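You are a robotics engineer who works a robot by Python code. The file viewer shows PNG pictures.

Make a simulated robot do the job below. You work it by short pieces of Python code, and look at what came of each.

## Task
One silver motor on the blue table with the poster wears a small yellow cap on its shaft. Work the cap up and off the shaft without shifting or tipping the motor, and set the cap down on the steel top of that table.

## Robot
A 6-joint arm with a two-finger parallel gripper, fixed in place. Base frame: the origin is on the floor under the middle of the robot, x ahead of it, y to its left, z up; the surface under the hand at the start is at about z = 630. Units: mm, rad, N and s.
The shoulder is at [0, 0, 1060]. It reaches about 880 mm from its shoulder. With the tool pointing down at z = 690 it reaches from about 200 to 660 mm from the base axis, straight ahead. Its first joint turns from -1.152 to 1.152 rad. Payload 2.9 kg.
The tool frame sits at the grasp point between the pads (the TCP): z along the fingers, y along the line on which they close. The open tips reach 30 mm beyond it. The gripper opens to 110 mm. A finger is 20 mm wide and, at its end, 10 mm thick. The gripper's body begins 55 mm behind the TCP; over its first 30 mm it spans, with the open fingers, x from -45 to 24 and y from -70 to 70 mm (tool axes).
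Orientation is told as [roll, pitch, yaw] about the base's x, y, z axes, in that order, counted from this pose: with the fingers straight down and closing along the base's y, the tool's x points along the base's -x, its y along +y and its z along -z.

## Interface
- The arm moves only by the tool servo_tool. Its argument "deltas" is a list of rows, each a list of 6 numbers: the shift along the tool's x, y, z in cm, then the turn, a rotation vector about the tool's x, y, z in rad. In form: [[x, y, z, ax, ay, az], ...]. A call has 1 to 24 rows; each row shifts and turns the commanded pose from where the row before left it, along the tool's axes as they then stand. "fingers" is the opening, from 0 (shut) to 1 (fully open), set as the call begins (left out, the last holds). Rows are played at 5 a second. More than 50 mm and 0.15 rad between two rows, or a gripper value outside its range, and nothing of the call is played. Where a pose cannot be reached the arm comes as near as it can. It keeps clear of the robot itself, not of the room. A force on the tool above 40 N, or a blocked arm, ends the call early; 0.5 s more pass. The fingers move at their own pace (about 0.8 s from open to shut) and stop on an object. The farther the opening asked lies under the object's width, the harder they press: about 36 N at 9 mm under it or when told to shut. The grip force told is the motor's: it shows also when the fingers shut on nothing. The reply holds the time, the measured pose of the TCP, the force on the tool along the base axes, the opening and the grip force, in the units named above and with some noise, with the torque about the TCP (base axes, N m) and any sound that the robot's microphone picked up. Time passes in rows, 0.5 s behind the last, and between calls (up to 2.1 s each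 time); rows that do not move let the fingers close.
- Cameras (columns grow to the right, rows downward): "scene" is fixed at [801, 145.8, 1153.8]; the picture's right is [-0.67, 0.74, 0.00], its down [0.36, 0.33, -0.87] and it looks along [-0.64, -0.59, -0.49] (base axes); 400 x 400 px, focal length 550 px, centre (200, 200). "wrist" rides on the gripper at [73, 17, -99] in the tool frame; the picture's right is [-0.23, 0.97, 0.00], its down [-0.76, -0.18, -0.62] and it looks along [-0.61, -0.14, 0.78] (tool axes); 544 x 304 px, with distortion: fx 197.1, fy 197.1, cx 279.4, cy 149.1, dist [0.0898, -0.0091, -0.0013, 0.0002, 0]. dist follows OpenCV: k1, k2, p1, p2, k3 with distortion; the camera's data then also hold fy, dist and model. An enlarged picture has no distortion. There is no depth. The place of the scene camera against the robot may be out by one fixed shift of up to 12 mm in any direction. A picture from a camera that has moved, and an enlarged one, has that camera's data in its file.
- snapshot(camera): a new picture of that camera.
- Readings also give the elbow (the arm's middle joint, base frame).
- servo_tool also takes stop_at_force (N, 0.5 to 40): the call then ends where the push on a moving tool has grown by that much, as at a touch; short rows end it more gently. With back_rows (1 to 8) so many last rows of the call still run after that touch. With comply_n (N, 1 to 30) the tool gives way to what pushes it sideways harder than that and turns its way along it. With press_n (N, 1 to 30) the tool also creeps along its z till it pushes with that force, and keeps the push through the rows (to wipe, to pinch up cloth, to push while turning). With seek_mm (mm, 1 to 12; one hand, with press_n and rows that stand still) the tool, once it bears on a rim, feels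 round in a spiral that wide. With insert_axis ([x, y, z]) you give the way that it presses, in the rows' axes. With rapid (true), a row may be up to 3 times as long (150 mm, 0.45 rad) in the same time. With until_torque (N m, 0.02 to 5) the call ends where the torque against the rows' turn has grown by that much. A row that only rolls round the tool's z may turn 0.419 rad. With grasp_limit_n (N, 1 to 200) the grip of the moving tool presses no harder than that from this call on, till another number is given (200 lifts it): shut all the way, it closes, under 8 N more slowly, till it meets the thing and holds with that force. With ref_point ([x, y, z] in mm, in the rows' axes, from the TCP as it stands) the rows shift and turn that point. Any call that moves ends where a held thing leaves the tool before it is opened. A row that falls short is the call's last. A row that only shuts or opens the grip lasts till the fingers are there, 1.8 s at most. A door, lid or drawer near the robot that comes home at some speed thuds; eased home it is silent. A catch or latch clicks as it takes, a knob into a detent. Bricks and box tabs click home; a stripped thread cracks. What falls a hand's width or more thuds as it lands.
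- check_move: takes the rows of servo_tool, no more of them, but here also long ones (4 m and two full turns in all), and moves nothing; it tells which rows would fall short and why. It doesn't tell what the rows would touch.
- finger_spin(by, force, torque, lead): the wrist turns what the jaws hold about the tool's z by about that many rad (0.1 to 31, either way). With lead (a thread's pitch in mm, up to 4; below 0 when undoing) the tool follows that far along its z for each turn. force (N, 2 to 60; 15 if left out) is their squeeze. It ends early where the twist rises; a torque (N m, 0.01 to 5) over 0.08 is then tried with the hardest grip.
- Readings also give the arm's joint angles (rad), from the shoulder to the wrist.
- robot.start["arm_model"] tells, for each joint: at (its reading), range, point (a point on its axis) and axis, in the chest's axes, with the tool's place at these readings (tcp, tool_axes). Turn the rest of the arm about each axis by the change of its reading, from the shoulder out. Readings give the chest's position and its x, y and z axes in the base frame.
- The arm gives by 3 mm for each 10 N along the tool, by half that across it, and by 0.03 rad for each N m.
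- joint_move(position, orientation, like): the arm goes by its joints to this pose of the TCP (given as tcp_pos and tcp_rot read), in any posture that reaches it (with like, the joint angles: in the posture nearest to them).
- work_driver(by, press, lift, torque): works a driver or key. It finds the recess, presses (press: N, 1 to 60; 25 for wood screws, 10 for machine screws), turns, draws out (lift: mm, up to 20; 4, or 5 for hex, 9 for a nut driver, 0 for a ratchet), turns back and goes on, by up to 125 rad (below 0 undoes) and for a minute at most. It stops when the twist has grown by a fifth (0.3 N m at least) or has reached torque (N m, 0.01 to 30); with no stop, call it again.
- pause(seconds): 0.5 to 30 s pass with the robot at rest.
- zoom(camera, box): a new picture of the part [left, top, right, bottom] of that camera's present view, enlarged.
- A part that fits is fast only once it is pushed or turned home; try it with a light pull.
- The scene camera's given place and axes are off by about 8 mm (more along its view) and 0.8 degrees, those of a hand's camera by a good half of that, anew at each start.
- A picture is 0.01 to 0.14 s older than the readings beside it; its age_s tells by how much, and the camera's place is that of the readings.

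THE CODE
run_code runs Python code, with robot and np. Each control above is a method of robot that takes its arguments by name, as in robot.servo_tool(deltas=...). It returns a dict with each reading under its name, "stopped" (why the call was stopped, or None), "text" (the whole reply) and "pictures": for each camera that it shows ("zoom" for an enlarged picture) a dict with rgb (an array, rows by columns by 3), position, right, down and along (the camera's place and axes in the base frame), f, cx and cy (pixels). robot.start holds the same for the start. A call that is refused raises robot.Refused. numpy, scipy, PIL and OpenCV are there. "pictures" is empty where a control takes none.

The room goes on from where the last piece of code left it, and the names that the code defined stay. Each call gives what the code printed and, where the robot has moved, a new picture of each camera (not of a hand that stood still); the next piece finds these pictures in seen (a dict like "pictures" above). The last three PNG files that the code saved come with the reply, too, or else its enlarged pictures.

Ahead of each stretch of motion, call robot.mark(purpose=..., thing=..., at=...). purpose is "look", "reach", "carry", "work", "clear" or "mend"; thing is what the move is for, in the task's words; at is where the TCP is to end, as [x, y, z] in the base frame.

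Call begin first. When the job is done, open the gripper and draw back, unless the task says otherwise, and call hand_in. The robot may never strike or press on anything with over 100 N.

Request:
begin()

```text
The code runs in /workdir/runs/start0.
time: 0.0
tcp_pos: [393.3, -148.7, 983.8]
tcp_rot: [0.0, -0.002, 0.0]
contact_force: [-0.8, -0.7, 0.1]
ft_torque: [0.0, 0.01, -0.01]
grip_width: 110.1
finger_force: 0.0
joint angles: [0.363, 0.424, 0.0, 1.923, 0.0, 0.796, -0.363]
elbow: [167.0, -61.7, 1379.6]
chest position: [0.1, -0.4, 1060.5]
chest axes: [[1.0, 0.0, 0.0], [0.0, 1.0, 0.0], [0.0, 0.0, 1.0]]
at 0 s; pictures: scene, wrist
```

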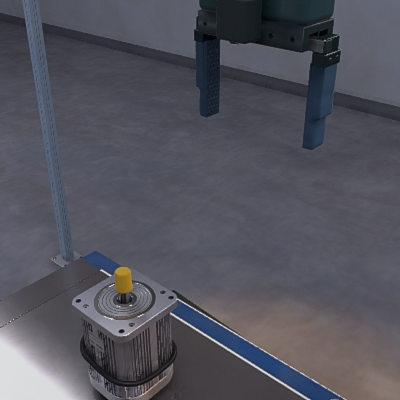

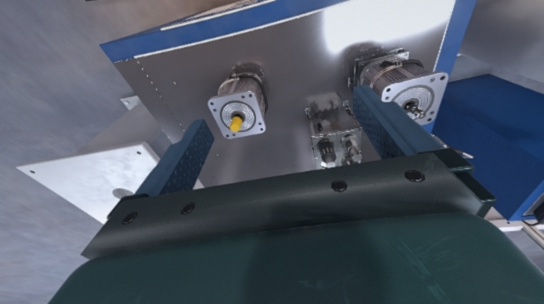

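```python
from PIL import Image
s=robot.start
print(s.keys())
print(s['text'])
for k,p in s['pictures'].items():
    print(k,{a:b for a,b in p.items() if a!='rgb'})
print(s['arm_model'])
z1=robot.zoom(camera='scene',box=[90,250,160,320])
z2=robot.zoom(camera='wrist',box=[200,85,280,150])
z3=robot.zoom(camera='scene',box=[50,240,210,400])
for i,z in enumerate([z1,z2,z3]):
    p=z['pictures']['zoom']
    print({a:b for a,b in p.items() if a!='rgb'},p['rgb'].shape)
    Image.fromarray(p['rgb']).save(f'z{i}.png')
```

```text
dict_keys(['stopped', 'text', 'time', 'tcp_pos', 'tcp_rot', 'contact_force', 'ft_torque', 'grip_width', 'finger_force', 'joint angles', 'elbow', 'chest position', 'chest axes', 'pictures', 'arm_model'])
time: 0.0
tcp_pos: [393.3, -148.7, 983.8]
tcp_rot: [0.0, -0.002, 0.0]
contact_force: [-0.8, -0.7, 0.1]
ft_torque: [0.0, 0.01, -0.01]
grip_width: 110.1
finger_force: 0.0
joint angles: [0.363, 0.424, 0.0, 1.923, 0.0, 0.796, -0.363]
elbow: [167.0, -61.7, 1379.6]
chest position: [0.1, -0.4, 1060.5]
chest axes: [[1.0, 0.0, 0.0], [0.0, 1.0, 0.0], [0.0, 0.0, 1.0]]
scene {'position': array([ 801. ,  145.8, 1153.8]), 'right': array([-0.6744,  0.7384,  0.    ]), 'down': array([ 0.3602,  0.329 , -0.8729]), 'along': array([-0.6445, -0.5887, -0.4878]), 'f': 549.5, 'cx': 200.0, 'cy': 200.0, 'age_s': 0.072}
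wrist {'position': array([ 318.4, -132.5, 1082.8]), 'right': array([0.227 , 0.9739, 0.0011]), 'down': array([ 0.7616, -0.1783,  0.623 ]), 'along': array([ 0.607 , -0.1406, -0.7822]), 'f': 197.1, 'cx': 279.4, 'cy': 149.1, 'fy': 197.1, 'dist': array([ 0.0898, -0.0091, -0.0013,  0.0002,  0.    ]), 'model': 'radial', 'age_s': 0.073}
{'at': [0.36285, 0.42342, 0.0, 1.92265, -0.00052, 0.79552, -0.36233], 'range': [[-1.11701, 1.11701], [-1.46608, 2.05949], [0.0, 0.0], [0.03491, 2.56563], [-1.46608, 1.46608], [-2.00713, 2.00713], [-3.00197, 3.00197]], 'point': [[0.0, 0.0, -119.0], [0.0, 0.0, 0.0], [42.3, -16.1, 100.4], [165.8, -63.0, 322.8], [353.3, -134.2, 167.1], [393.8, -149.5, 124.7], [393.8, -149.5, 58.7]], 'axis': [[0.0, 0.0, -1.0], [0.355, 0.9349, 0.0], [0.0, 0.0, 0.0], [0.355, 0.9349, 0.0], [-0.6543, 0.2485, -0.7143], [0.3547, 0.935, 0.0004], [0.0002, 0.0003, -1.0]], 'slides': [False, False, False, False, False, False, False], 'tcp': [393.8, -149.4, -76.3], 'tool_axes': [[-1.0, 0.0002, -0.0002], [0.0002, 1.0, 0.0003], [0.0002, 0.0003, -1.0]]}
{'position': array([ 801. ,  145.8, 1153.8]), 'right': array([-0.6744,  0.7384,  0.    ]), 'down': array([ 0.3602,  0.329 , -0.8729]), 'along': array([-0.6445, -0.5887, -0.4878]), 'f': 3140.0, 'cx': 628.6, 'cy': -285.7, 'age_s': 0.072} (400, 400, 3)
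{'position': array([ 318.4, -132.5, 1082.8]), 'right': array([0.227 , 0.9739, 0.0011]), 'down': array([ 0.7616, -0.1783,  0.623 ]), 'along': array([ 0.607 , -0.1406, -0.7822]), 'f': 940.3, 'cx': 457.3, 'cy': 302.6, 'age_s': 0.073} (307, 544, 3)
{'position': array([ 801. ,  145.8, 1153.8]), 'right': array([-0.6744,  0.7384,  0.    ]), 'down': array([ 0.3602,  0.329 , -0.8729]), 'along': array([-0.6445, -0.5887, -0.4878]), 'f': 1373.7, 'cx': 375.0, 'cy': -100.0, 'age_s': 0.072} (400, 400, 3)
at 0 s; pictures: z0.png, z1.png, z2.png
```

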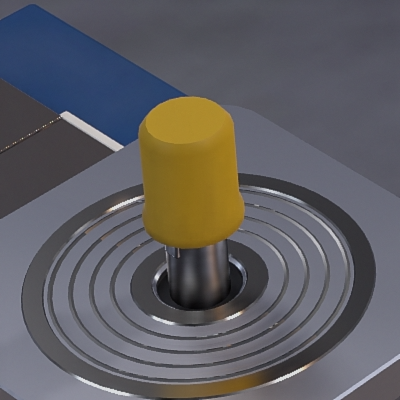

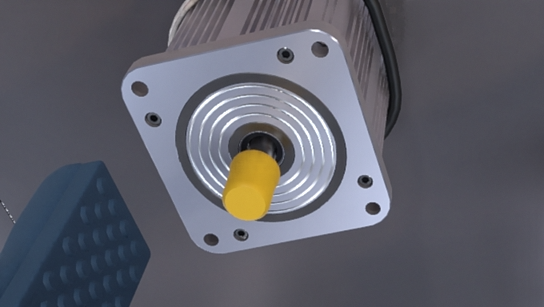

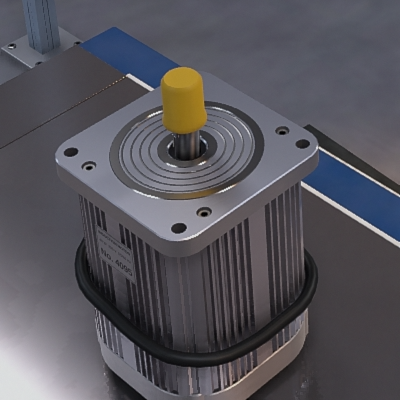

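```python
def ray(p,u,v):
    d=p['along']+p['right']*(u-p['cx'])/p['f']+p['down']*(v-p['cy'])/p['f']
    return np.array(p['position'],float),d/np.linalg.norm(d)
def tri(rs):
    A=np.zeros((3,3));b=np.zeros(3)
    for o,d in rs:
        M=np.eye(3)-np.outer(d,d);A+=M;b+=M@o
    x=np.linalg.solve(A,b)
    return x,[np.round((o+d*((x-o)@d))-x,1) for o,d in rs]
def onz(p,u,v,z):
    o,d=ray(p,u,v);return o+d*(z-o[2])/d[2]
P0,P1,P2=[z['pictures']['zoom'] for z in (z1,z2,z3)]
print('cap top',tri([ray(P0,185,120),ray(P1,245,202)]))
print('shaft base',tri([ray(P0,199,283),ray(P1,261,149)]))
sh={'L':(70,152),'F':(178,228),'R':(302,144)}
wh={'TL':(139,89),'TR':(319,49),'BR':(373,208),'BL':(211,240)}
for a,b in (('L','BL'),('F','BR'),('R','TR')):
    print(a,b,tri([ray(P2,*sh[a]),ray(P1,*wh[b])]))
z4=robot.zoom(camera='wrist',box=[90,0,470,210])
Image.fromarray(z4['pictures']['zoom']['rgb']).resize((1088,602)).save('z4.png')
z5=robot.zoom(camera='scene',box=[0,200,200,400])
Image.fromarray(z5['pictures']['zoom']['rgb']).resize((800,800)).save('z5.png')
print(z4['pictures']['zoom']['rgb'].shape)
```

```text
cap top (array([ 488.59986214, -256.00174112,  780.4225886 ]), [array([ 0.7, -1.5,  1. ]), array([-0.7,  1.5, -1. ])])
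shaft base (array([ 488.48407089, -256.3798706 ,  739.39204076]), [array([ 0.7, -1.3,  0.8]), array([-0.7,  1.3, -0.8])])
L BL (array([ 526.82605036, -294.42641525,  739.35808768]), [array([ 0.7, -1.4,  1.1]), array([-0.7,  1.4, -1.1])])
F BR (array([ 526.29011138, -218.9206111 ,  739.83748556]), [array([ 0.5, -1.1,  0.6]), array([-0.5,  1.1, -0.6])])
R TR (array([ 451.36788295, -218.28047609,  741.31138284]), [array([ 0.5, -1. ,  0.4]), array([-0.5,  1. , -0.4])])
(307, 544, 3)
at 0 s; pictures: z4.png, z5.png
```

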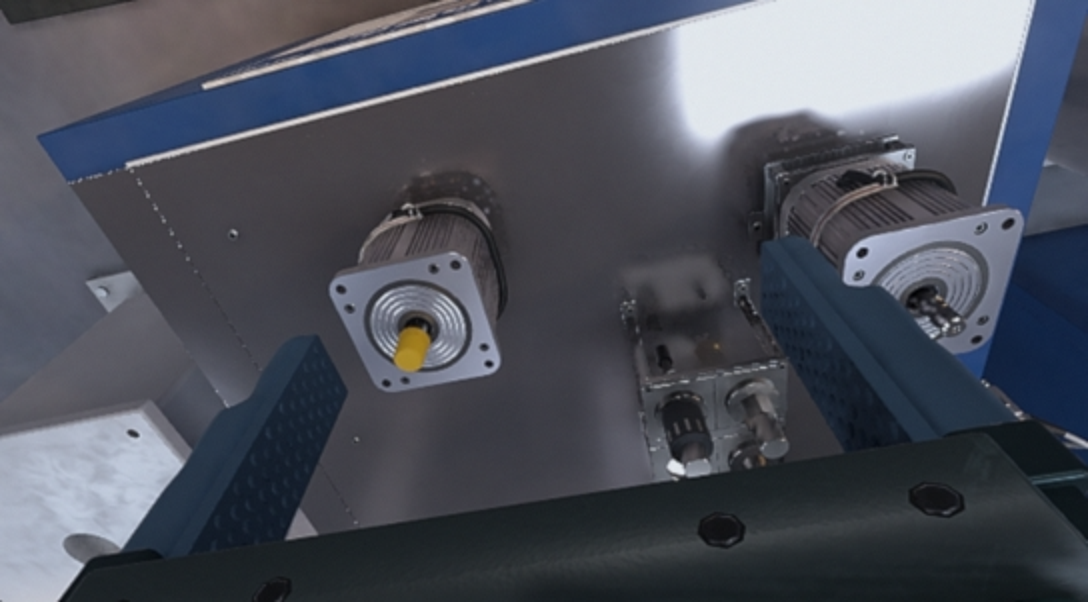

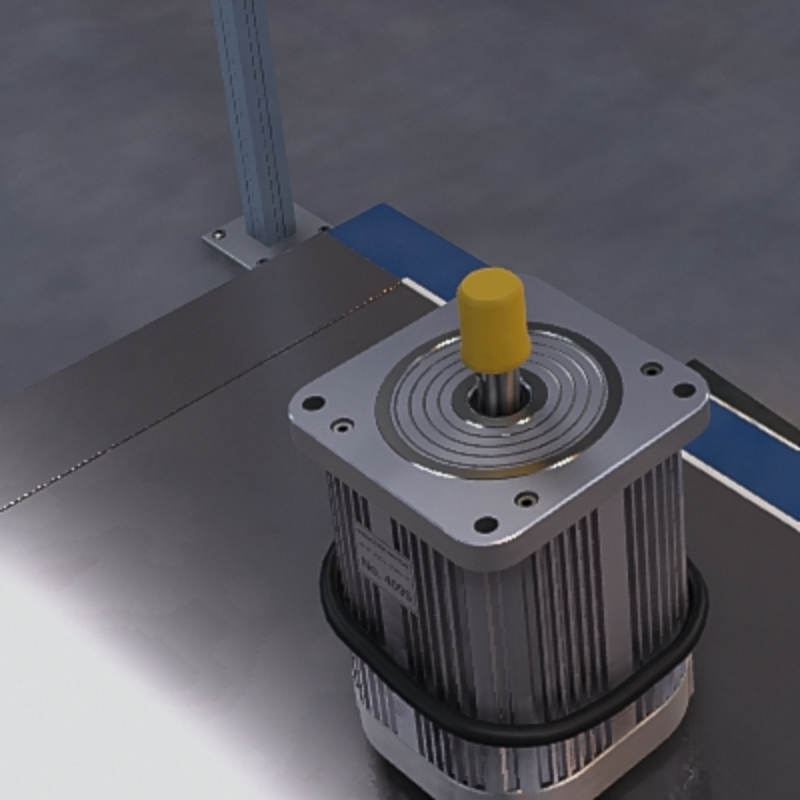

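```python
P4,P5=z4['pictures']['zoom'],z5['pictures']['zoom']
print(P5['rgb'].shape)
print('corner',tri([ray(P5,384/2,204/2),ray(P4,38/2,135/2)]))
print('steel corner',tri([ray(P5,402/2,279/2),ray(P4,128/2,165/2)]))
zt=628
for n,(u,v) in dict(edge1=(128,165),edge2=(450,83),edge3=(760,3),redge=(1030,10),redge2=(985,200),boxfoot1=(627,308),boxfoot2=(742,288),m2a=(768,158),m2b=(910,143),m2c=(755,225),screw=(233,234),screw2=(356,439),free=(590,170)).items():
    print(n,onz(P4,u/2,v/2,zt).round())
for n,(u,v) in dict(a=(402,279),b=(799,527),c=(0,510),mb=(500,800),mb2=(690,715)).items():
    print(n,onz(P5,u/2,v/2,zt).round())
def proj(p,X):
    d=np.array(X,float)-p['position'];z=d@p['along']
    return np.array([p['cx']+p['f']*(d@p['right'])/z,p['cy']+p['f']*(d@p['down'])/z]),z
c=np.array([489.3,-257.5,781.4])
for dz in (0,20,22,24,26,41):
    print(dz,proj(P0,c-[0,0,dz]))
```

```text
(400, 400, 3)
corner (array([ 336.28561657, -519.78848456,  606.21594895]), [array([ 1.5, -3.1,  2.6]), array([-1.5,  3.1, -2.6])])
steel corner (array([ 369.08072705, -465.52044701,  610.97305231]), [array([ 1.6, -3.2,  2.4]), array([-1.6,  3.2, -2.4])])
edge1 [ 366. -449.  628.]
edge2 [ 369. -207.  628.]
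edge3 [372.  -6. 628.]
redge [413. 158. 628.]
redge2 [532. 157. 628.]
boxfoot1 [ 559. -116.  628.]
boxfoot2 [563. -21. 628.]
m2a [465.  -1. 628.]
m2b [478.  97. 628.]
m2c [512. -10. 628.]
screw [ 428. -403.  628.]
screw2 [ 639. -395.  628.]
free [ 444. -126.  628.]
a [ 382. -452.  628.]
b [ 380. -239.  628.]
c [ 561. -449.  628.]
mb [ 526. -226.  628.]
mb2 [ 465. -208.  628.]
0 (array([184.9966674 , 120.02743252]), np.float64(619.9700799999999))
20 (array([191.86916999, 200.79245844]), np.float64(629.72608))
22 (array([192.54472645, 208.73153663]), np.float64(630.70168))
24 (array([193.21819618, 216.64609166]), np.float64(631.67728))
26 (array([193.88958882, 224.53623697]), np.float64(632.65288))
41 (array([198.85978535, 282.94553501]), np.float64(639.96988))
at 0 s; pictures: none, as the robot has not moved
```

```python
from scipy.spatial.transform import Rotation as Rot
R0=np.diag([-1.,1,-1])
def Rof(rpy): return Rot.from_euler('xyz',rpy).as_matrix()@R0
def rows_from(poses):
    out=[]
    for (p,R),(q,S) in zip(poses[:-1],poses[1:]):
        out.append(list(R.T@(q-p)/10)+list(Rot.from_matrix(R.T@S).as_rotvec()))
    return [[float(x) for x in r] for r in out]
def line(p,rpy,q,rpy2,n):
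    p,q,rpy,rpy2=[np.array(a,float) for a in (p,q,rpy,rpy2)]
    t=np.linspace(0,1,n+1);t=t*t*(3-2*t)
    return [(p+(q-p)*a,Rof(rpy+(rpy2-rpy)*a)) for a in t]
tgt=[489,-256,835]
rows=rows_from(line(s['tcp_pos'],[0,0,0],tgt,[0,0,0.8],10))
print(robot.check_move(deltas=rows)['text'])
robot.mark(purpose='reach',thing='yellow cap',at=[489,-256,789])
r=robot.servo_tool(deltas=rows,fingers=0.42)
print(r['text'])
a1=robot.zoom(camera='scene',box=[60,200,190,330])['pictures']['zoom']
Image.fromarray(a1['rgb']).resize((800,800)).save('a1.png')
a2=robot.zoom(camera='wrist',box=[210,55,350,135])['pictures']['zoom']
Image.fromarray(a2['rgb']).resize((a2['rgb'].shape[1]*2,a2['rgb'].shape[0]*2)).save('a2.png')
```

```text
every row is in reach
time: 2.5
tcp_pos: [490.0, -256.5, 835.4]
tcp_rot: [0.003, 0.001, 0.796]
contact_force: [0.6, -0.7, -0.5]
ft_torque: [0.03, -0.01, 0.0]
grip_width: 46.6
finger_force: 0.0
joint angles: [0.483, 0.965, 0.0, 1.428, 0.002, 0.75, -1.281]
elbow: [280.6, -147.1, 1244.6]
joints allow a turn about the tool's z of: [4.189, -1.571]
chest position: [0.1, -0.4, 1060.5]
chest axes: [[1.0, 0.0, 0.0], [0.0, 1.0, 0.0], [0.0, 0.0, 1.0]]
at 2 s; pictures: scene, wrist, a1.png, a2.png
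```

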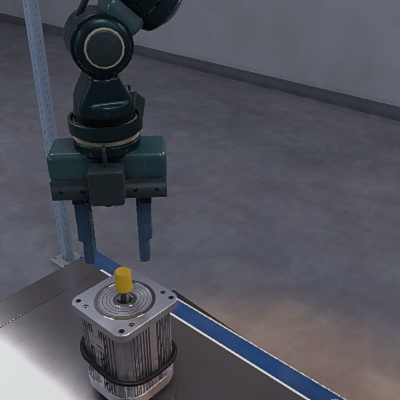

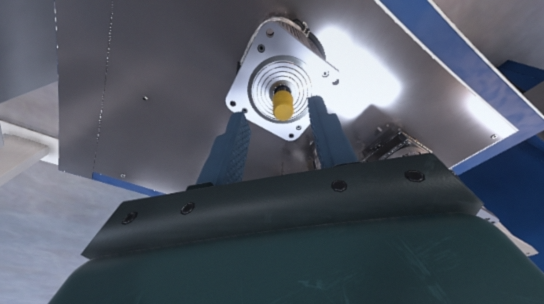

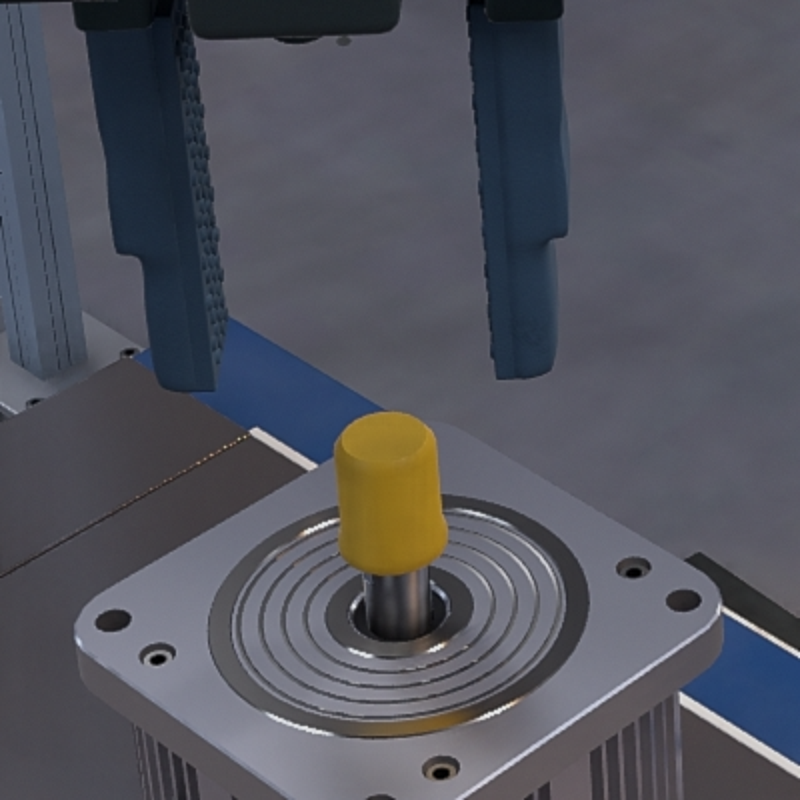

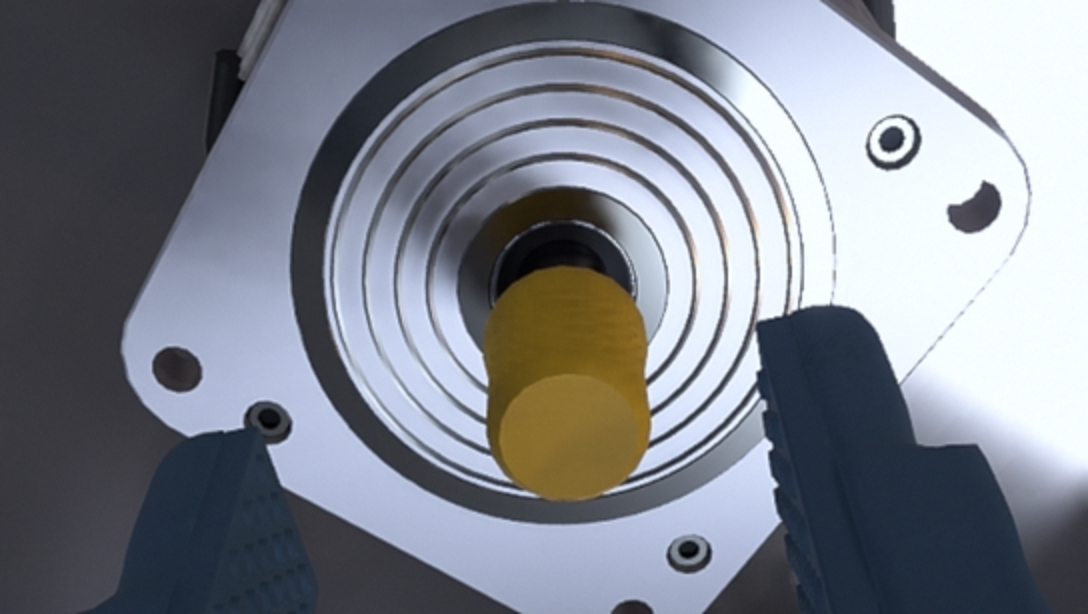

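```python
print('wrist-wrist cap',tri([ray(a2,568/2,436/2),ray(P1,245,202)]))
print('wrist-scene cap',tri([ray(a2,568/2,436/2),ray(P0,185,120)]))
print('ww BL',tri([ray(a2,177/2,368/2),ray(P1,211,240)]))
print('ww TR',tri([ray(a2,974/2,206/2),ray(P1,319,49)]))
p=np.array(r['tcp_pos']);R=Rof(r['tcp_rot']);w=r['grip_width']
for nm,P in (('scene',a1),('wrist',a2)):
    for sy in (-1,1):
        for x in (-10,-7,7,10):
            print(nm,sy,x,(proj(P,p+R@[x,sy*w/2,30])[0]*2).round())
W1=seen['wrist']
b1=robot.zoom(camera='wrist',box=[80,70,200,190])['pictures']['zoom']
Image.fromarray(b1['rgb']).resize((b1['rgb'].shape[1]*2,b1['rgb'].shape[0]*2)).save('b1.png')
b2=robot.zoom(camera='wrist',box=[205,10,365,170])['pictures']['zoom']
Image.fromarray(b2['rgb']).resize((b2['rgb'].shape[1]*2,b2['rgb'].shape[0]*2)).save('b2.png')
b3=robot.zoom(camera='wrist',box=[300,0,544,200])['pictures']['zoom']
Image.fromarray(b3['rgb']).resize((b3['rgb'].shape[1]*2,b3['rgb'].shape[0]*2)).save('b3.png')
print(b1['rgb'].shape,b2['rgb'].shape,b3['rgb'].shape)
```

```text
wrist-wrist cap (array([ 487.66816593, -252.56268578,  784.30013912]), [array([2. , 0.4, 1. ]), array([-2. , -0.4, -1. ])])
wrist-scene cap (array([ 491.07700264, -252.92891575,  784.61598703]), [array([-1.1,  1. , -0.2]), array([ 1.1, -1. ,  0.2])])
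ww BL (array([ 523.59199886, -289.44764818,  746.34257053]), [array([1.7, 0.2, 0.9]), array([-1.7, -0.2, -0.9])])
ww TR (array([ 451.60019179, -215.8008871 ,  744.81082531]), [array([2. , 0.7, 0.6]), array([-2. , -0.7, -0.6])])
scene -1 -10 [239. 370.]
scene -1 -7 [241. 360.]
scene -1 7 [249. 315.]
scene -1 10 [251. 305.]
scene 1 -10 [504. 360.]
scene 1 -7 [505. 351.]
scene 1 7 [507. 306.]
scene 1 10 [508. 297.]
wrist -1 -10 [334. 643.]
wrist -1 -7 [325. 619.]
wrist -1 7 [280. 502.]
wrist -1 10 [269. 475.]
wrist 1 -10 [787. 555.]
wrist 1 -7 [783. 530.]
wrist 1 7 [763. 402.]
wrist 1 10 [759. 372.]
(307, 544, 3) (307, 544, 3) (307, 544, 3)
at 2 s; pictures: b1.png, b2.png, b3.png
```

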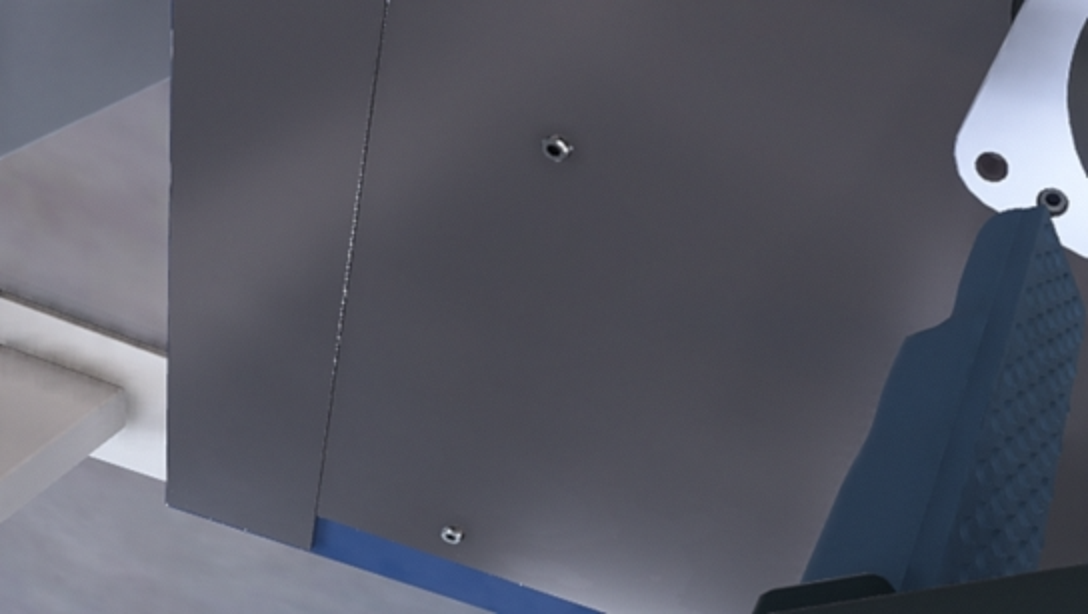

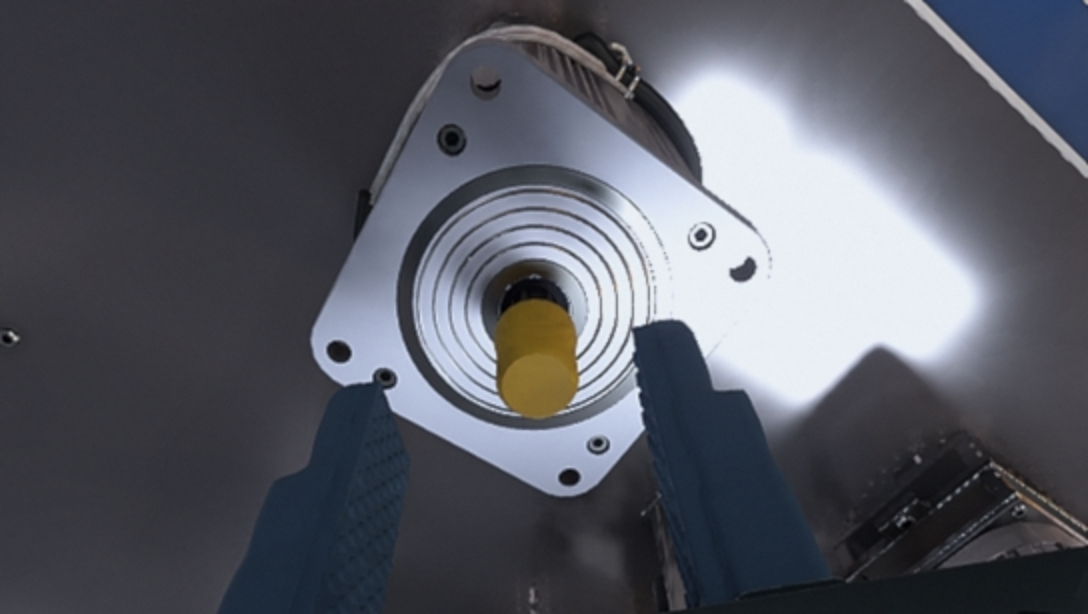

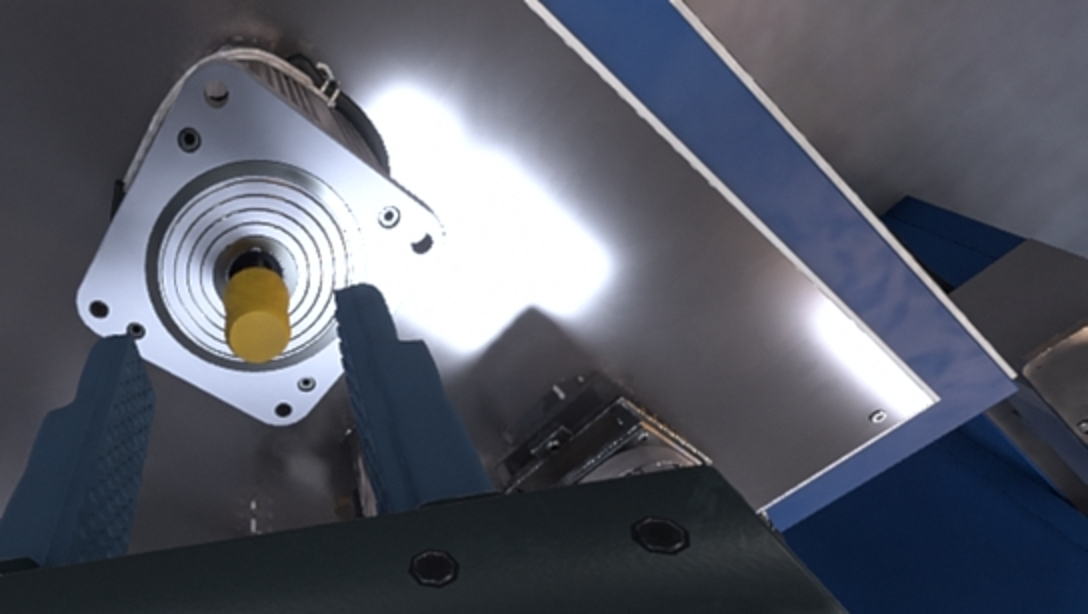

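```python
from scipy.optimize import least_squares
obs=[ # name, pic, kind, u, v
('cap',P0,'s',185,120),('cap',P1,'w',245,202),('cap',a2,'w',284,218),
('BL',a1,'s',113/2,620/2),('BL',P1,'w',211,240),('BL',a2,'w',177/2,368/2),
('BR',P2,'s',178,228),('BR',P1,'w',373,208),('BR',b2,'w',569/2,477/2),
('TR',a1,'s',683/2,600/2),('TR',P1,'w',319,49),('TR',a2,'w',974/2,206/2),
('TL',P1,'w',139,89),('TL',b2,'w',485/2,81/2),
('sBL',a1,'s',157/2,656/2),('sBL',P1,'w',241,235),('sBL',a2,'w',268/2,421/2),
('sBR',a1,'s',440/2,769/2),('sBR',P1,'w',365,181),('sBR',a2,'w',689/2,553/2),
('sTR',a1,'s',633/2,568/2),('sTR',P1,'w',285,55),('sTR',a2,'w',893/2,141/2),
('sTL',P1,'w',153,119),('sTL',b2,'w',451/2,139/2),
('scr1',P4,'w',233/2,234/2),('scr1',b1,'w',556/2,148/2),
('scr2',P4,'w',356/2,439/2),('scr2',b1,'w',452/2,535/2),
('stc',a1,'s',251/2,431/2),('stc',P4,'w',64,82.5),
('cor',P5,'s',192,102),('cor',P4,'w',19,67.5),
]
fobs=[(a1,'s',-1,-1,215/2,390/2),(a1,'s',-1,1,497/2,379/2),(a2,'w',1,-1,258/2,428/2),(a2,'w',1,1,757/2,322/2),(a2,'w',-1,-1,318/2,590/2)]
names=sorted({o[0] for o in obs})
X0=np.array([tri([ray(o[1],o[3],o[4]) for o in obs if o[0]==n])[0] for n in names])
def corr(P,c):
    C=np.array([P['right'],P['down'],P['along']]).T
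    C2=C@Rot.from_rotvec(c[3:]).as_matrix()
    Q=dict(P);Q['position']=P['position']+C@c[:3];Q['right'],Q['down'],Q['along']=C2.T
    return Q
p1,R1,w1=p.copy(),R.copy(),w
def res(x):
    cs={'s':x[:6],'w':x[6:12]};hw,tz,dw=x[12:15];X=dict(zip(names,x[15:].reshape(-1,3)))
    o=[]
    for n,P,k,u,v in obs:
        uv,z=proj(corr(P,cs[k]),X[n]);o+=list((uv-[u,v])*z/P['f']/(0.4 if P is not P4 else 1.2))
    for P,k,sx,sy,u,v in fobs:
        uv,z=proj(corr(P,cs[k]),p1+R1@[sx*hw,sy*(w1/2+dw),tz]);o+=list((uv-[u,v])*z/P['f']/0.4)
    o+=list(x[:3]/8)+list(x[3:6]/0.012)+list(x[6:9]/4)+list(x[9:12]/0.008)+[(hw-9)/1.5,(tz-30)/1.5,dw/0.7]
    fl=[X[n][2] for n in ('BL','BR','TR','TL')];o+=list((fl-np.mean(fl))/0.3)
    return np.array(o)
x0=np.r_[np.zeros(12),9,30,0,X0.ravel()]
sol=least_squares(res,x0,x_scale='jac');x=sol.x
cov=np.linalg.inv(sol.jac.T@sol.jac);sd=np.sqrt(np.diag(cov))
np.set_printoptions(suppress=True,precision=3)
print(sol.cost,x[:15])
X=dict(zip(names,x[15:].reshape(-1,3)))
for n,e in zip(names,sd[15:].reshape(-1,3)):print(n,X[n].round(1),e.round(1))
print('flange centre',np.mean([X[n] for n in ('BL','BR','TR','TL')],0))
CS,CW=x[:6],x[6:12]
print(sol.fun.round(1))
```

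```text
2188.9625040930773 [ 16.579  27.134 116.025   0.044  -0.062   0.039   6.875  -1.31   32.623
  -0.029  -0.034  -0.082   7.654  23.657  -4.411]
BL [ 524.8 -281.5  771.7] [0.4 0.4 1.5]
BR [ 522.8 -221.5  769.3] [0.4 0.4 1.5]
TL [ 465.2 -283.9  771.2] [0.5 0.5 1.5]
TR [ 463.  -224.6  768.8] [0.4 0.5 1.5]
cap [ 492.6 -251.4  801.6] [0.3 0.4 1.5]
cor [ 371.  -494.   667.9] [1.2 3.7 4. ]
sBL [ 524.5 -270.   772.7] [0.4 0.4 1.6]
sBR [ 511.9 -221.8  767.4] [0.4 0.4 1.5]
sTL [ 471.8 -281.1  783.1] [0.6 0.5 1.9]
sTR [ 463.  -235.8  767.6] [0.4 0.5 1.5]
scr1 [ 401.7 -264.8  942.5] [1.4 0.9 2.3]
scr2 [ 519.5 -298.2  858.5] [2.4 0.8 2.1]
stc [ 397.7 -445.4  670. ] [1.1 2.8 3.4]
flange centre [ 493.948 -252.862  770.236]
[  0.   -0.6  -0.4  -5.3  -2.9   4.4   0.5   2.2   6.5  -8.6  -9.1   0.1
  -0.2  -1.3  -4.3  -2.3   1.4   6.8  -1.9  -1.8  -2.7   7.4   8.3  -0.8
  11.1   1.8  -4.6  -9.3   1.   -2.1   3.9  -6.1  -6.6   3.2  -0.9   1.7
  -3.6  -2.5   1.5   3.6  -1.8   2.   -0.4   5.2   5.2  -4.    2.4   4.4
   1.5  -4.6 -27.9  30.6  11.6  -3.8 -20.   18.4   7.1  -1.9  -0.4  -0.3
   0.9  -1.1  -0.6  -0.5   1.5  -1.8   5.7   1.7  -1.4  -0.7  -5.6  -3.8
   0.7   1.9  -5.7  -1.4   2.1   3.4  14.5   3.6  -5.2   3.3   1.7  -0.3
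   8.2  -3.7  -4.3 -10.2  -0.9  -4.2  -6.3   4.8  -3.2  -4.7   3.2]
at 2 s; pictures: none, as the robot has not moved
```

```python
print(onz(b1,278,74,620),onz(b1,226,267.5,620),onz(P4,233/2,234/2,620),onz(P4,178,219.5,620))
obs=[o for o in obs if not o[0].startswith('scr')]
def fit():
    global names,X,CS,CW,sol
    names=sorted({o[0] for o in obs})
    X0=np.array([tri([ray(o[1],o[3],o[4]) for o in obs if o[0]==n])[0] for n in names])
    x0=np.r_[np.zeros(12),9,30,0,X0.ravel()]
    sol=least_squares(res,x0,x_scale='jac');x=sol.x
    cov=np.linalg.inv(sol.jac.T@sol.jac);sd=np.sqrt(np.diag(cov))
    print(sol.cost,x[:15])
    X=dict(zip(names,x[15:].reshape(-1,3)))
    for n,e in zip(names,sd[15:].reshape(-1,3)):print(n,X[n].round(1),e.round(1))
    print('flange centre',np.mean([X[n] for n in ('BL','BR','TR','TL')],0))
    CS,CW=x[:6],x[6:12]
    print(sol.fun.round(1))
fit()
```

```text
[ 663.861 -405.465  620.   ] [ 877.37  -408.655  620.   ] [ 429.762 -407.333  620.   ] [ 644.93  -400.007  620.   ]
9.221767954827575 [-3.138 -4.062 13.289 -0.004  0.007 -0.001 -1.194  3.533 -2.232 -0.009
  0.015 -0.007  9.719 30.466  0.825]
BL [ 528.  -285.9  751.7] [0.4 0.4 1.6]
BR [ 527.8 -213.1  751.7] [0.4 0.4 1.6]
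TL [ 455.  -286.5  751.7] [0.5 0.6 1.6]
TR [ 454.6 -213.5  751.7] [0.5 0.5 1.6]
cap [ 491.1 -249.9  790.2] [0.3 0.3 1.5]
cor [ 345.9 -501.   625. ] [1.3 3.4 4.2]
sBL [ 528.6 -272.4  751.4] [0.4 0.4 1.6]
sBR [ 514.2 -212.6  751.6] [0.4 0.4 1.6]
sTL [ 468.7 -286.9  751. ] [0.5 0.5 2. ]
sTR [ 454.1 -227.   751.5] [0.5 0.5 1.6]
stc [ 376.8 -449.8  628.3] [1.2 2.6 3.6]
flange centre [ 491.347 -249.759  751.717]
[ 0.4  0.3 -0.2  0.8  0.2 -0.5 -0.2 -0.3  0.1 -0.6 -0.2  0.4  0.6  0.2
 -0.2  0.4 -0.3 -0.  -0.4 -0.1  0.6  0.1  0.1 -0.5 -0.1 -0.2 -0.   0.2
 -0.2 -0.2  0.2 -0.6 -0.2  0.3  0.3 -0.1  0.2  0.2 -0.3 -0.2 -0.3 -0.
  0.3  0.1  0.3 -0.3  0.   0.1  0.  -0.1  0.1  0.1 -0.3  0.3  0.1  0.1
 -0.2  0.3  0.2 -0.2 -0.5  0.3 -0.2 -0.5 -0.   0.7 -0.1  0.  -0.4 -0.5
  1.7 -0.3  0.6 -0.1 -0.3  0.9 -0.6 -1.2  1.9 -0.9  0.5  0.3  1.2 -0.
 -0.   0.   0. ]
at 2 s; pictures: none, as the robot has not moved
```

```python
obs+= [('scr2',P4,'w',178,219.5),('scr2',b1,'w',278,74)]
fit()
cc=(X['cap'][:2]+np.mean([X[n] for n in ('BL','BR','TR','TL')],0)[:2])/2
g=[cc[0],cc[1],X['cap'][2]+11]
print(g)
robot.mark(purpose='reach',thing='yellow cap',at=[float(v) for v in g])
r=robot.servo_tool(deltas=rows_from(line(p1,[0,0,0.8],g,[0,0,0.8],6)),stop_at_force=6)
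print(r['text'])
def look(sb=[75,235,175,335],wb=[215,70,345,160]):
    a=robot.zoom(camera='scene',box=sb)['pictures']['zoom']
    Image.fromarray(a['rgb']).resize((800,800),Image.BICUBIC).save('s.png')
    b=robot.zoom(camera='wrist',box=wb)['pictures']['zoom']
    Image.fromarray(b['rgb']).resize((1088,614),Image.BICUBIC).save('w.png')
    return a,b
c1,c2=look()
```

```text
30.518958963343426 [-8.722 -6.506 16.323 -0.009  0.016  0.003 -1.453  2.616 -1.015 -0.016
  0.014  0.005  9.505 30.254  0.67 ]
BL [ 527.8 -285.5  752.7] [0.4 0.4 1.6]
BR [ 528.4 -213.3  752.8] [0.4 0.4 1.6]
TL [ 455.3 -285.4  752.7] [0.5 0.5 1.6]
TR [ 455.6 -212.9  752.7] [0.5 0.5 1.5]
cap [ 491.4 -249.8  790.8] [0.3 0.3 1.5]
cor [ 345.7 -496.   626. ] [1.3 3.2 4.1]
sBL [ 528.5 -272.1  752.3] [0.4 0.4 1.6]
sBR [ 514.9 -212.6  752.7] [0.4 0.4 1.6]
sTL [ 468.8 -285.9  751.9] [0.5 0.5 2. ]
sTR [ 455.1 -226.3  752.4] [0.5 0.5 1.6]
scr2 [ 659.1 -394.6  632.5] [4.4 2.1 6. ]
stc [ 376.8 -445.7  629.5] [1.2 2.5 3.6]
flange centre [ 491.756 -249.277  752.719]
[ 0.1  0.3 -0.3  0.6  0.4 -0.3 -0.1 -0.5  0.1 -1.3 -0.6  1.   0.5  0.4
 -0.4 -0.3 -0.4  0.3 -0.4 -0.2  0.4  0.2  0.3 -0.4 -0.2 -0.   0.1  0.2
 -0.2 -0.3  0.2 -1.3 -0.6  0.9  0.1 -0.1  0.1 -0.3 -0.3  0.2 -0.4  0.
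  0.2  0.1  0.3 -0.2 -0.  -0.  -0.   0.   0.2  0.1 -0.4  0.5  0.2  0.1
 -0.4  0.5  0.4  5.4  0.9 -1.6  0.4  0.1 -0.3 -0.1 -0.2  0.2  0.1 -0.1
  0.2 -0.1 -1.1 -0.8  2.  -0.7  1.3  0.3 -0.4  0.7 -0.3 -2.   1.8  0.6
  0.3  0.2  1.  -0.1  0.3 -0.1 -0.1]
[np.float64(491.55419840390596), np.float64(-249.54070721354802), np.float64(801.7593677919332)]
time: 4.6
tcp_pos: [490.7, -249.4, 800.8]
tcp_rot: [0.001, 0.001, 0.796]
contact_force: [0.2, 0.7, 1.1]
ft_torque: [-0.01, -0.04, 0.0]
grip_width: 46.6
finger_force: 0.1
joint angles: [0.469, 1.03, 0.0, 1.421, 0.002, 0.693, -1.267]
elbow: [293.3, -147.8, 1225.6]
joints allow a turn about the tool's z of: [4.189, -1.745]
chest position: [0.1, -0.4, 1060.5]
chest axes: [[1.0, 0.0, 0.0], [0.0, 1.0, 0.0], [0.0, 0.0, 1.0]]
at 5 s; pictures: scene, wrist, s.png, w.png
```

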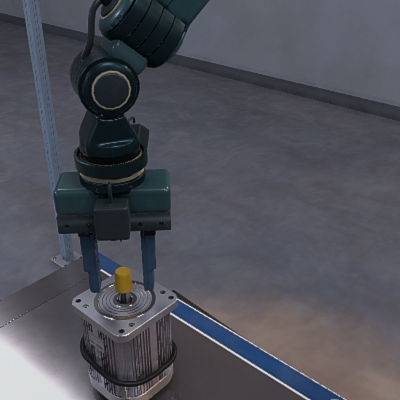

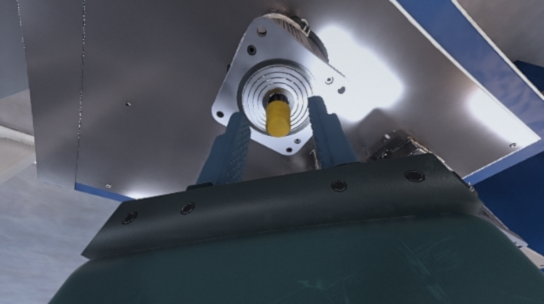

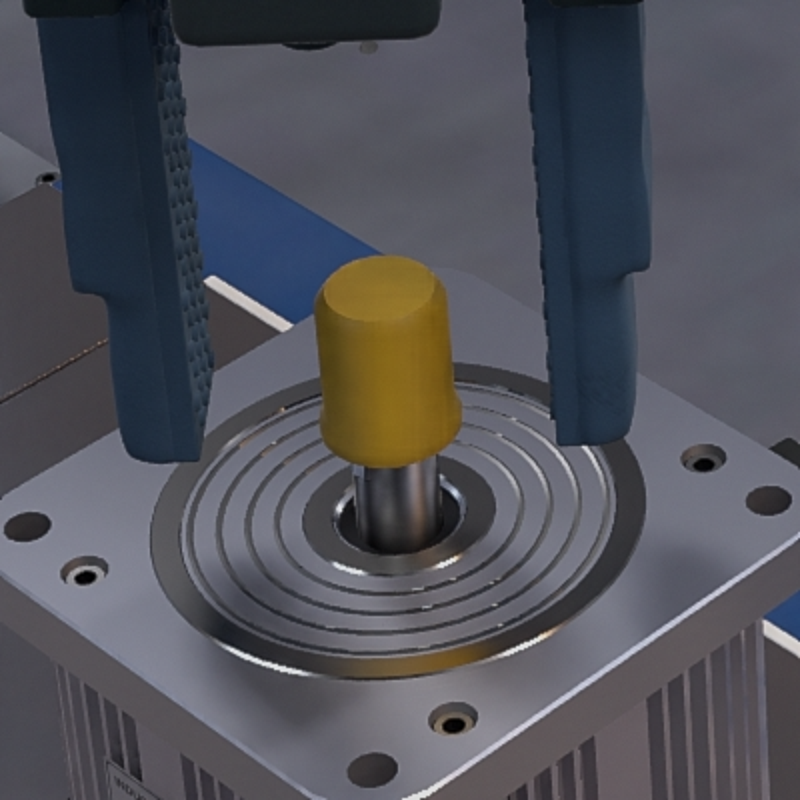

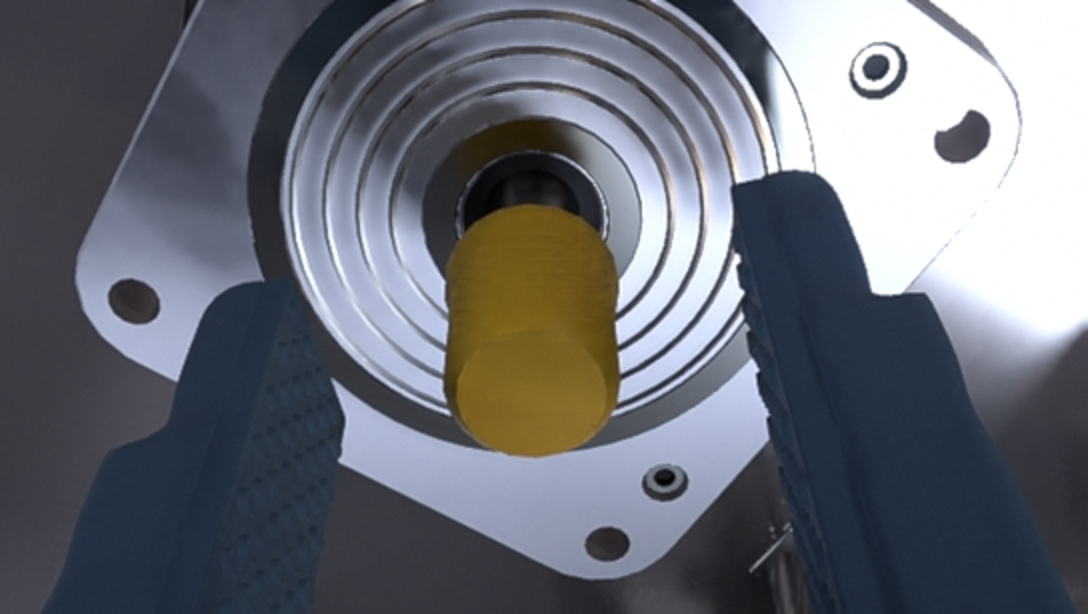

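```python
obs=[o for o in obs if not o[0].startswith('scr')]
obs+=[('cap',c2,'w',531/2,393/2),('BL',c2,'w',134/2,301/2),('BR',c2,'w',607/2,544/2),('TR',c2,'w',962/2,136/2),('sBR',c2,'w',665/2,482/2),('sTR',c2,'w',878/2,70/2)]
fit()
p2=np.array(r['tcp_pos']);R2=Rof(r['tcp_rot'])
print('cap top in tool',R2.T@(X['cap']-p2))
print('flange c in tool',R2.T@(np.mean([X[n] for n in ('BL','BR','TR','TL')],0)-p2))
for nm,P,c in (('scene',c1,CS),('wrist',c2,CW)):
    for sy in (-1,1):
        for xx in (-9.7,9.7):
            print(nm,sy,xx,(proj(corr(P,c),p2+R2@[xx,sy*(w/2+0.8),30.4])[0]*2).round())
print('rim centre', R2.T@(tri([ray(corr(c1,CS),391/2,421/2),ray(corr(c2,CW),532/2,287/2)])[0]-p2))
```

```text
18.445863814949355 [-6.081 -5.858 12.937 -0.007  0.012 -0.002 -1.717  3.353 -1.982 -0.011
  0.017 -0.001  9.638 30.521  0.835]
BL [ 527.8 -285.4  751.7] [0.4 0.3 1.5]
BR [ 527.9 -212.7  751.9] [0.4 0.4 1.5]
TL [ 455.  -285.9  751.8] [0.5 0.5 1.5]
TR [ 454.8 -212.8  752. ] [0.4 0.5 1.5]
cap [ 491.1 -249.6  790.3] [0.3 0.3 1.5]
cor [ 345.6 -498.4  624.7] [1.2 3.1 4. ]
sBL [ 528.5 -272.1  751.3] [0.4 0.4 1.6]
sBR [ 514.3 -212.2  751.9] [0.4 0.4 1.5]
sTL [ 468.9 -286.5  750.2] [0.5 0.5 1.9]
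sTR [ 454.3 -226.3  751.8] [0.4 0.4 1.5]
stc [ 376.5 -447.5  628.2] [1.1 2.5 3.5]
flange centre [ 491.373 -249.218  751.854]
[ 0.4  0.3 -0.2  1.   1.2 -0.2  0.1 -0.5  0.1 -0.9  0.8  0.8  0.8  0.3
 -0.1  0.   0.7  0.3 -0.4  0.1  0.7  0.1  0.9 -0.2 -0.6  0.1  0.4  0.4
 -0.5 -0.2 -0.1 -0.7  0.2  0.5  0.4 -0.2  0.3  0.   0.7  0.2 -0.3 -0.1
  0.3  0.2  1.1  0.1 -0.  -0.  -0.   0.   0.1  0.1 -0.4  0.4  0.1  0.1
 -0.3  0.4 -0.9 -0.4 -1.4  0.3 -1.5 -0.3 -1.  -0.6 -1.2 -0.3 -0.8 -0.5
 -0.1 -0.4 -0.7  0.2 -0.  -0.2  0.3  0.2  0.2 -0.1 -0.8 -0.7  1.6 -0.6
  1.  -0.2 -0.4  0.8 -0.5 -1.4  2.1 -0.2  0.4  0.3  1.2 -0.4  0.2  0.3
 -0.2]
cap top in tool [-0.174 -0.447 10.475]
flange c in tool [-0.65  -0.402 48.945]
scene -1 -9.7 [210. 456.]
scene -1 9.7 [223. 367.]
scene 1 -9.7 [567. 443.]
scene 1 9.7 [569. 355.]
wrist -1 -9.7 [348. 403.]
wrist -1 9.7 [294. 257.]
wrist 1 -9.7 [758. 323.]
wrist 1 9.7 [736. 163.]
rim centre [-0.815 -0.155 32.646]
at 5 s; pictures: none, as the robot has not moved
```

```python
robot.mark(purpose='reach',thing='yellow cap',at=[float(v) for v in g])
r=robot.servo_tool(deltas=[[0]*6]*3,fingers=0,grasp_limit_n=20)
print(r['text'])
d1,d2=look()
```

```text
time: 7.1
tcp_pos: [490.1, -249.1, 800.9]
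tcp_rot: [0.001, 0.001, 0.796]
contact_force: [0.3, -1.2, -0.5]
mean force: [-0.28, 0.04, -0.12]
ft_torque: [0.0, 0.02, 0.03]
grip_width: 18.6
finger_force: 17.7
joint angles: [0.469, 1.028, 0.0, 1.426, 0.002, 0.689, -1.265]
elbow: [296.4, -151.6, 1225.0]
joints allow a turn about the tool's z of: [4.189, -1.745]
chest position: [0.1, -0.4, 1060.5]
chest axes: [[1.0, 0.0, 0.0], [0.0, 1.0, 0.0], [0.0, 0.0, 1.0]]
at 7 s; pictures: scene, wrist, s.png, w.png
```

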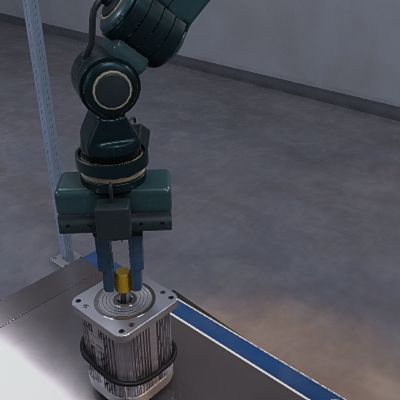

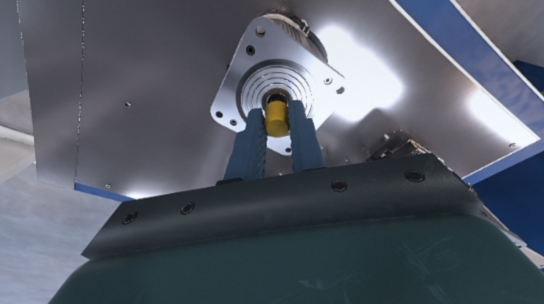

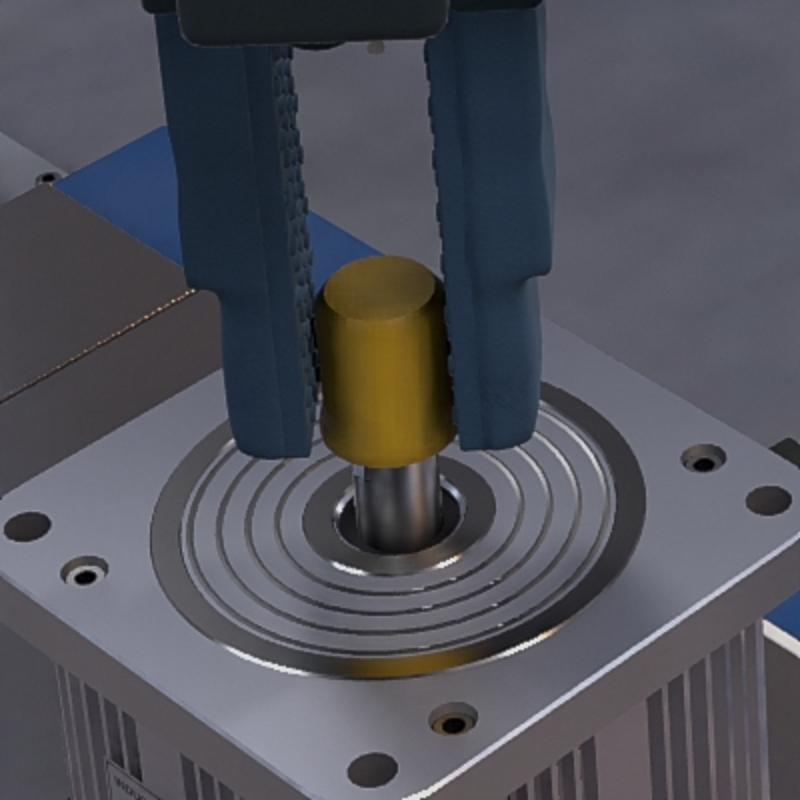

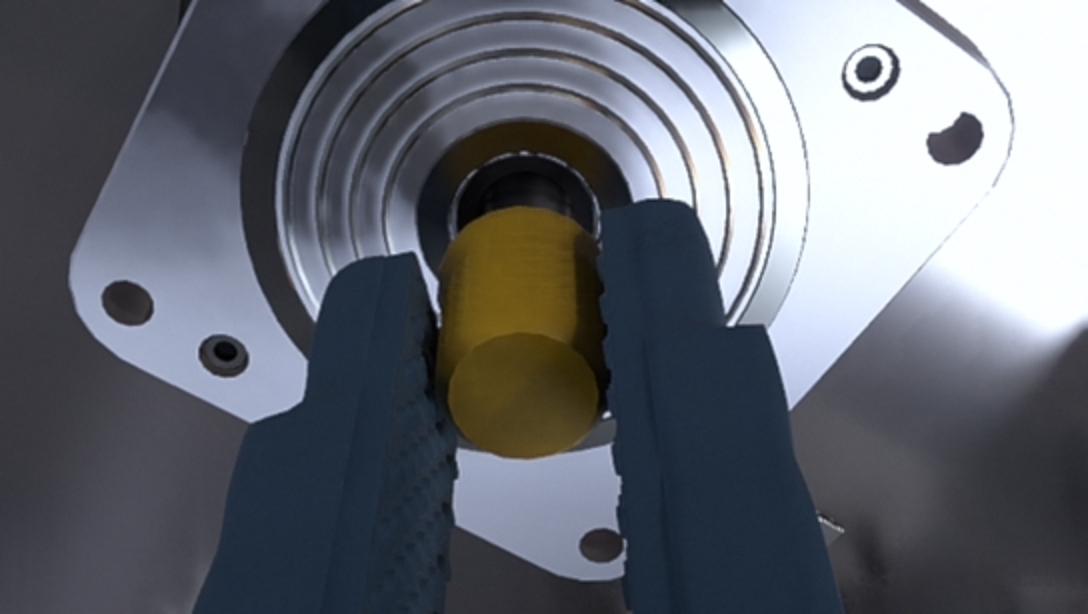

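```python
robot.mark(purpose='work',thing='yellow cap',at=[490.5,-249.2,809])
rows=[[0,0,-0.06,0,0,0.08]]*6+[[0,0,-0.06,0,0,-0.08]]*6
r=robot.servo_tool(deltas=rows,stop_at_force=12)
print(r['text'])
e1,e2=look()
```

```text
time: 9.9
tcp_pos: [490.6, -250.0, 808.3]
tcp_rot: [0.0, 0.002, 0.799]
contact_force: [-0.4, -0.8, 0.1]
ft_torque: [-0.01, 0.02, -0.03]
grip_width: 18.6
finger_force: 17.5
joint angles: [0.469, 1.014, 0.0, 1.426, 0.002, 0.703, -1.269]
elbow: [293.0, -150.3, 1226.8]
joints allow a turn about the tool's z of: [4.189, -1.745]
chest position: [0.1, -0.4, 1060.5]
chest axes: [[1.0, 0.0, 0.0], [0.0, 1.0, 0.0], [0.0, 0.0, 1.0]]
heard: pop
at 10 s; pictures: scene, wrist, s.png, w.png
```

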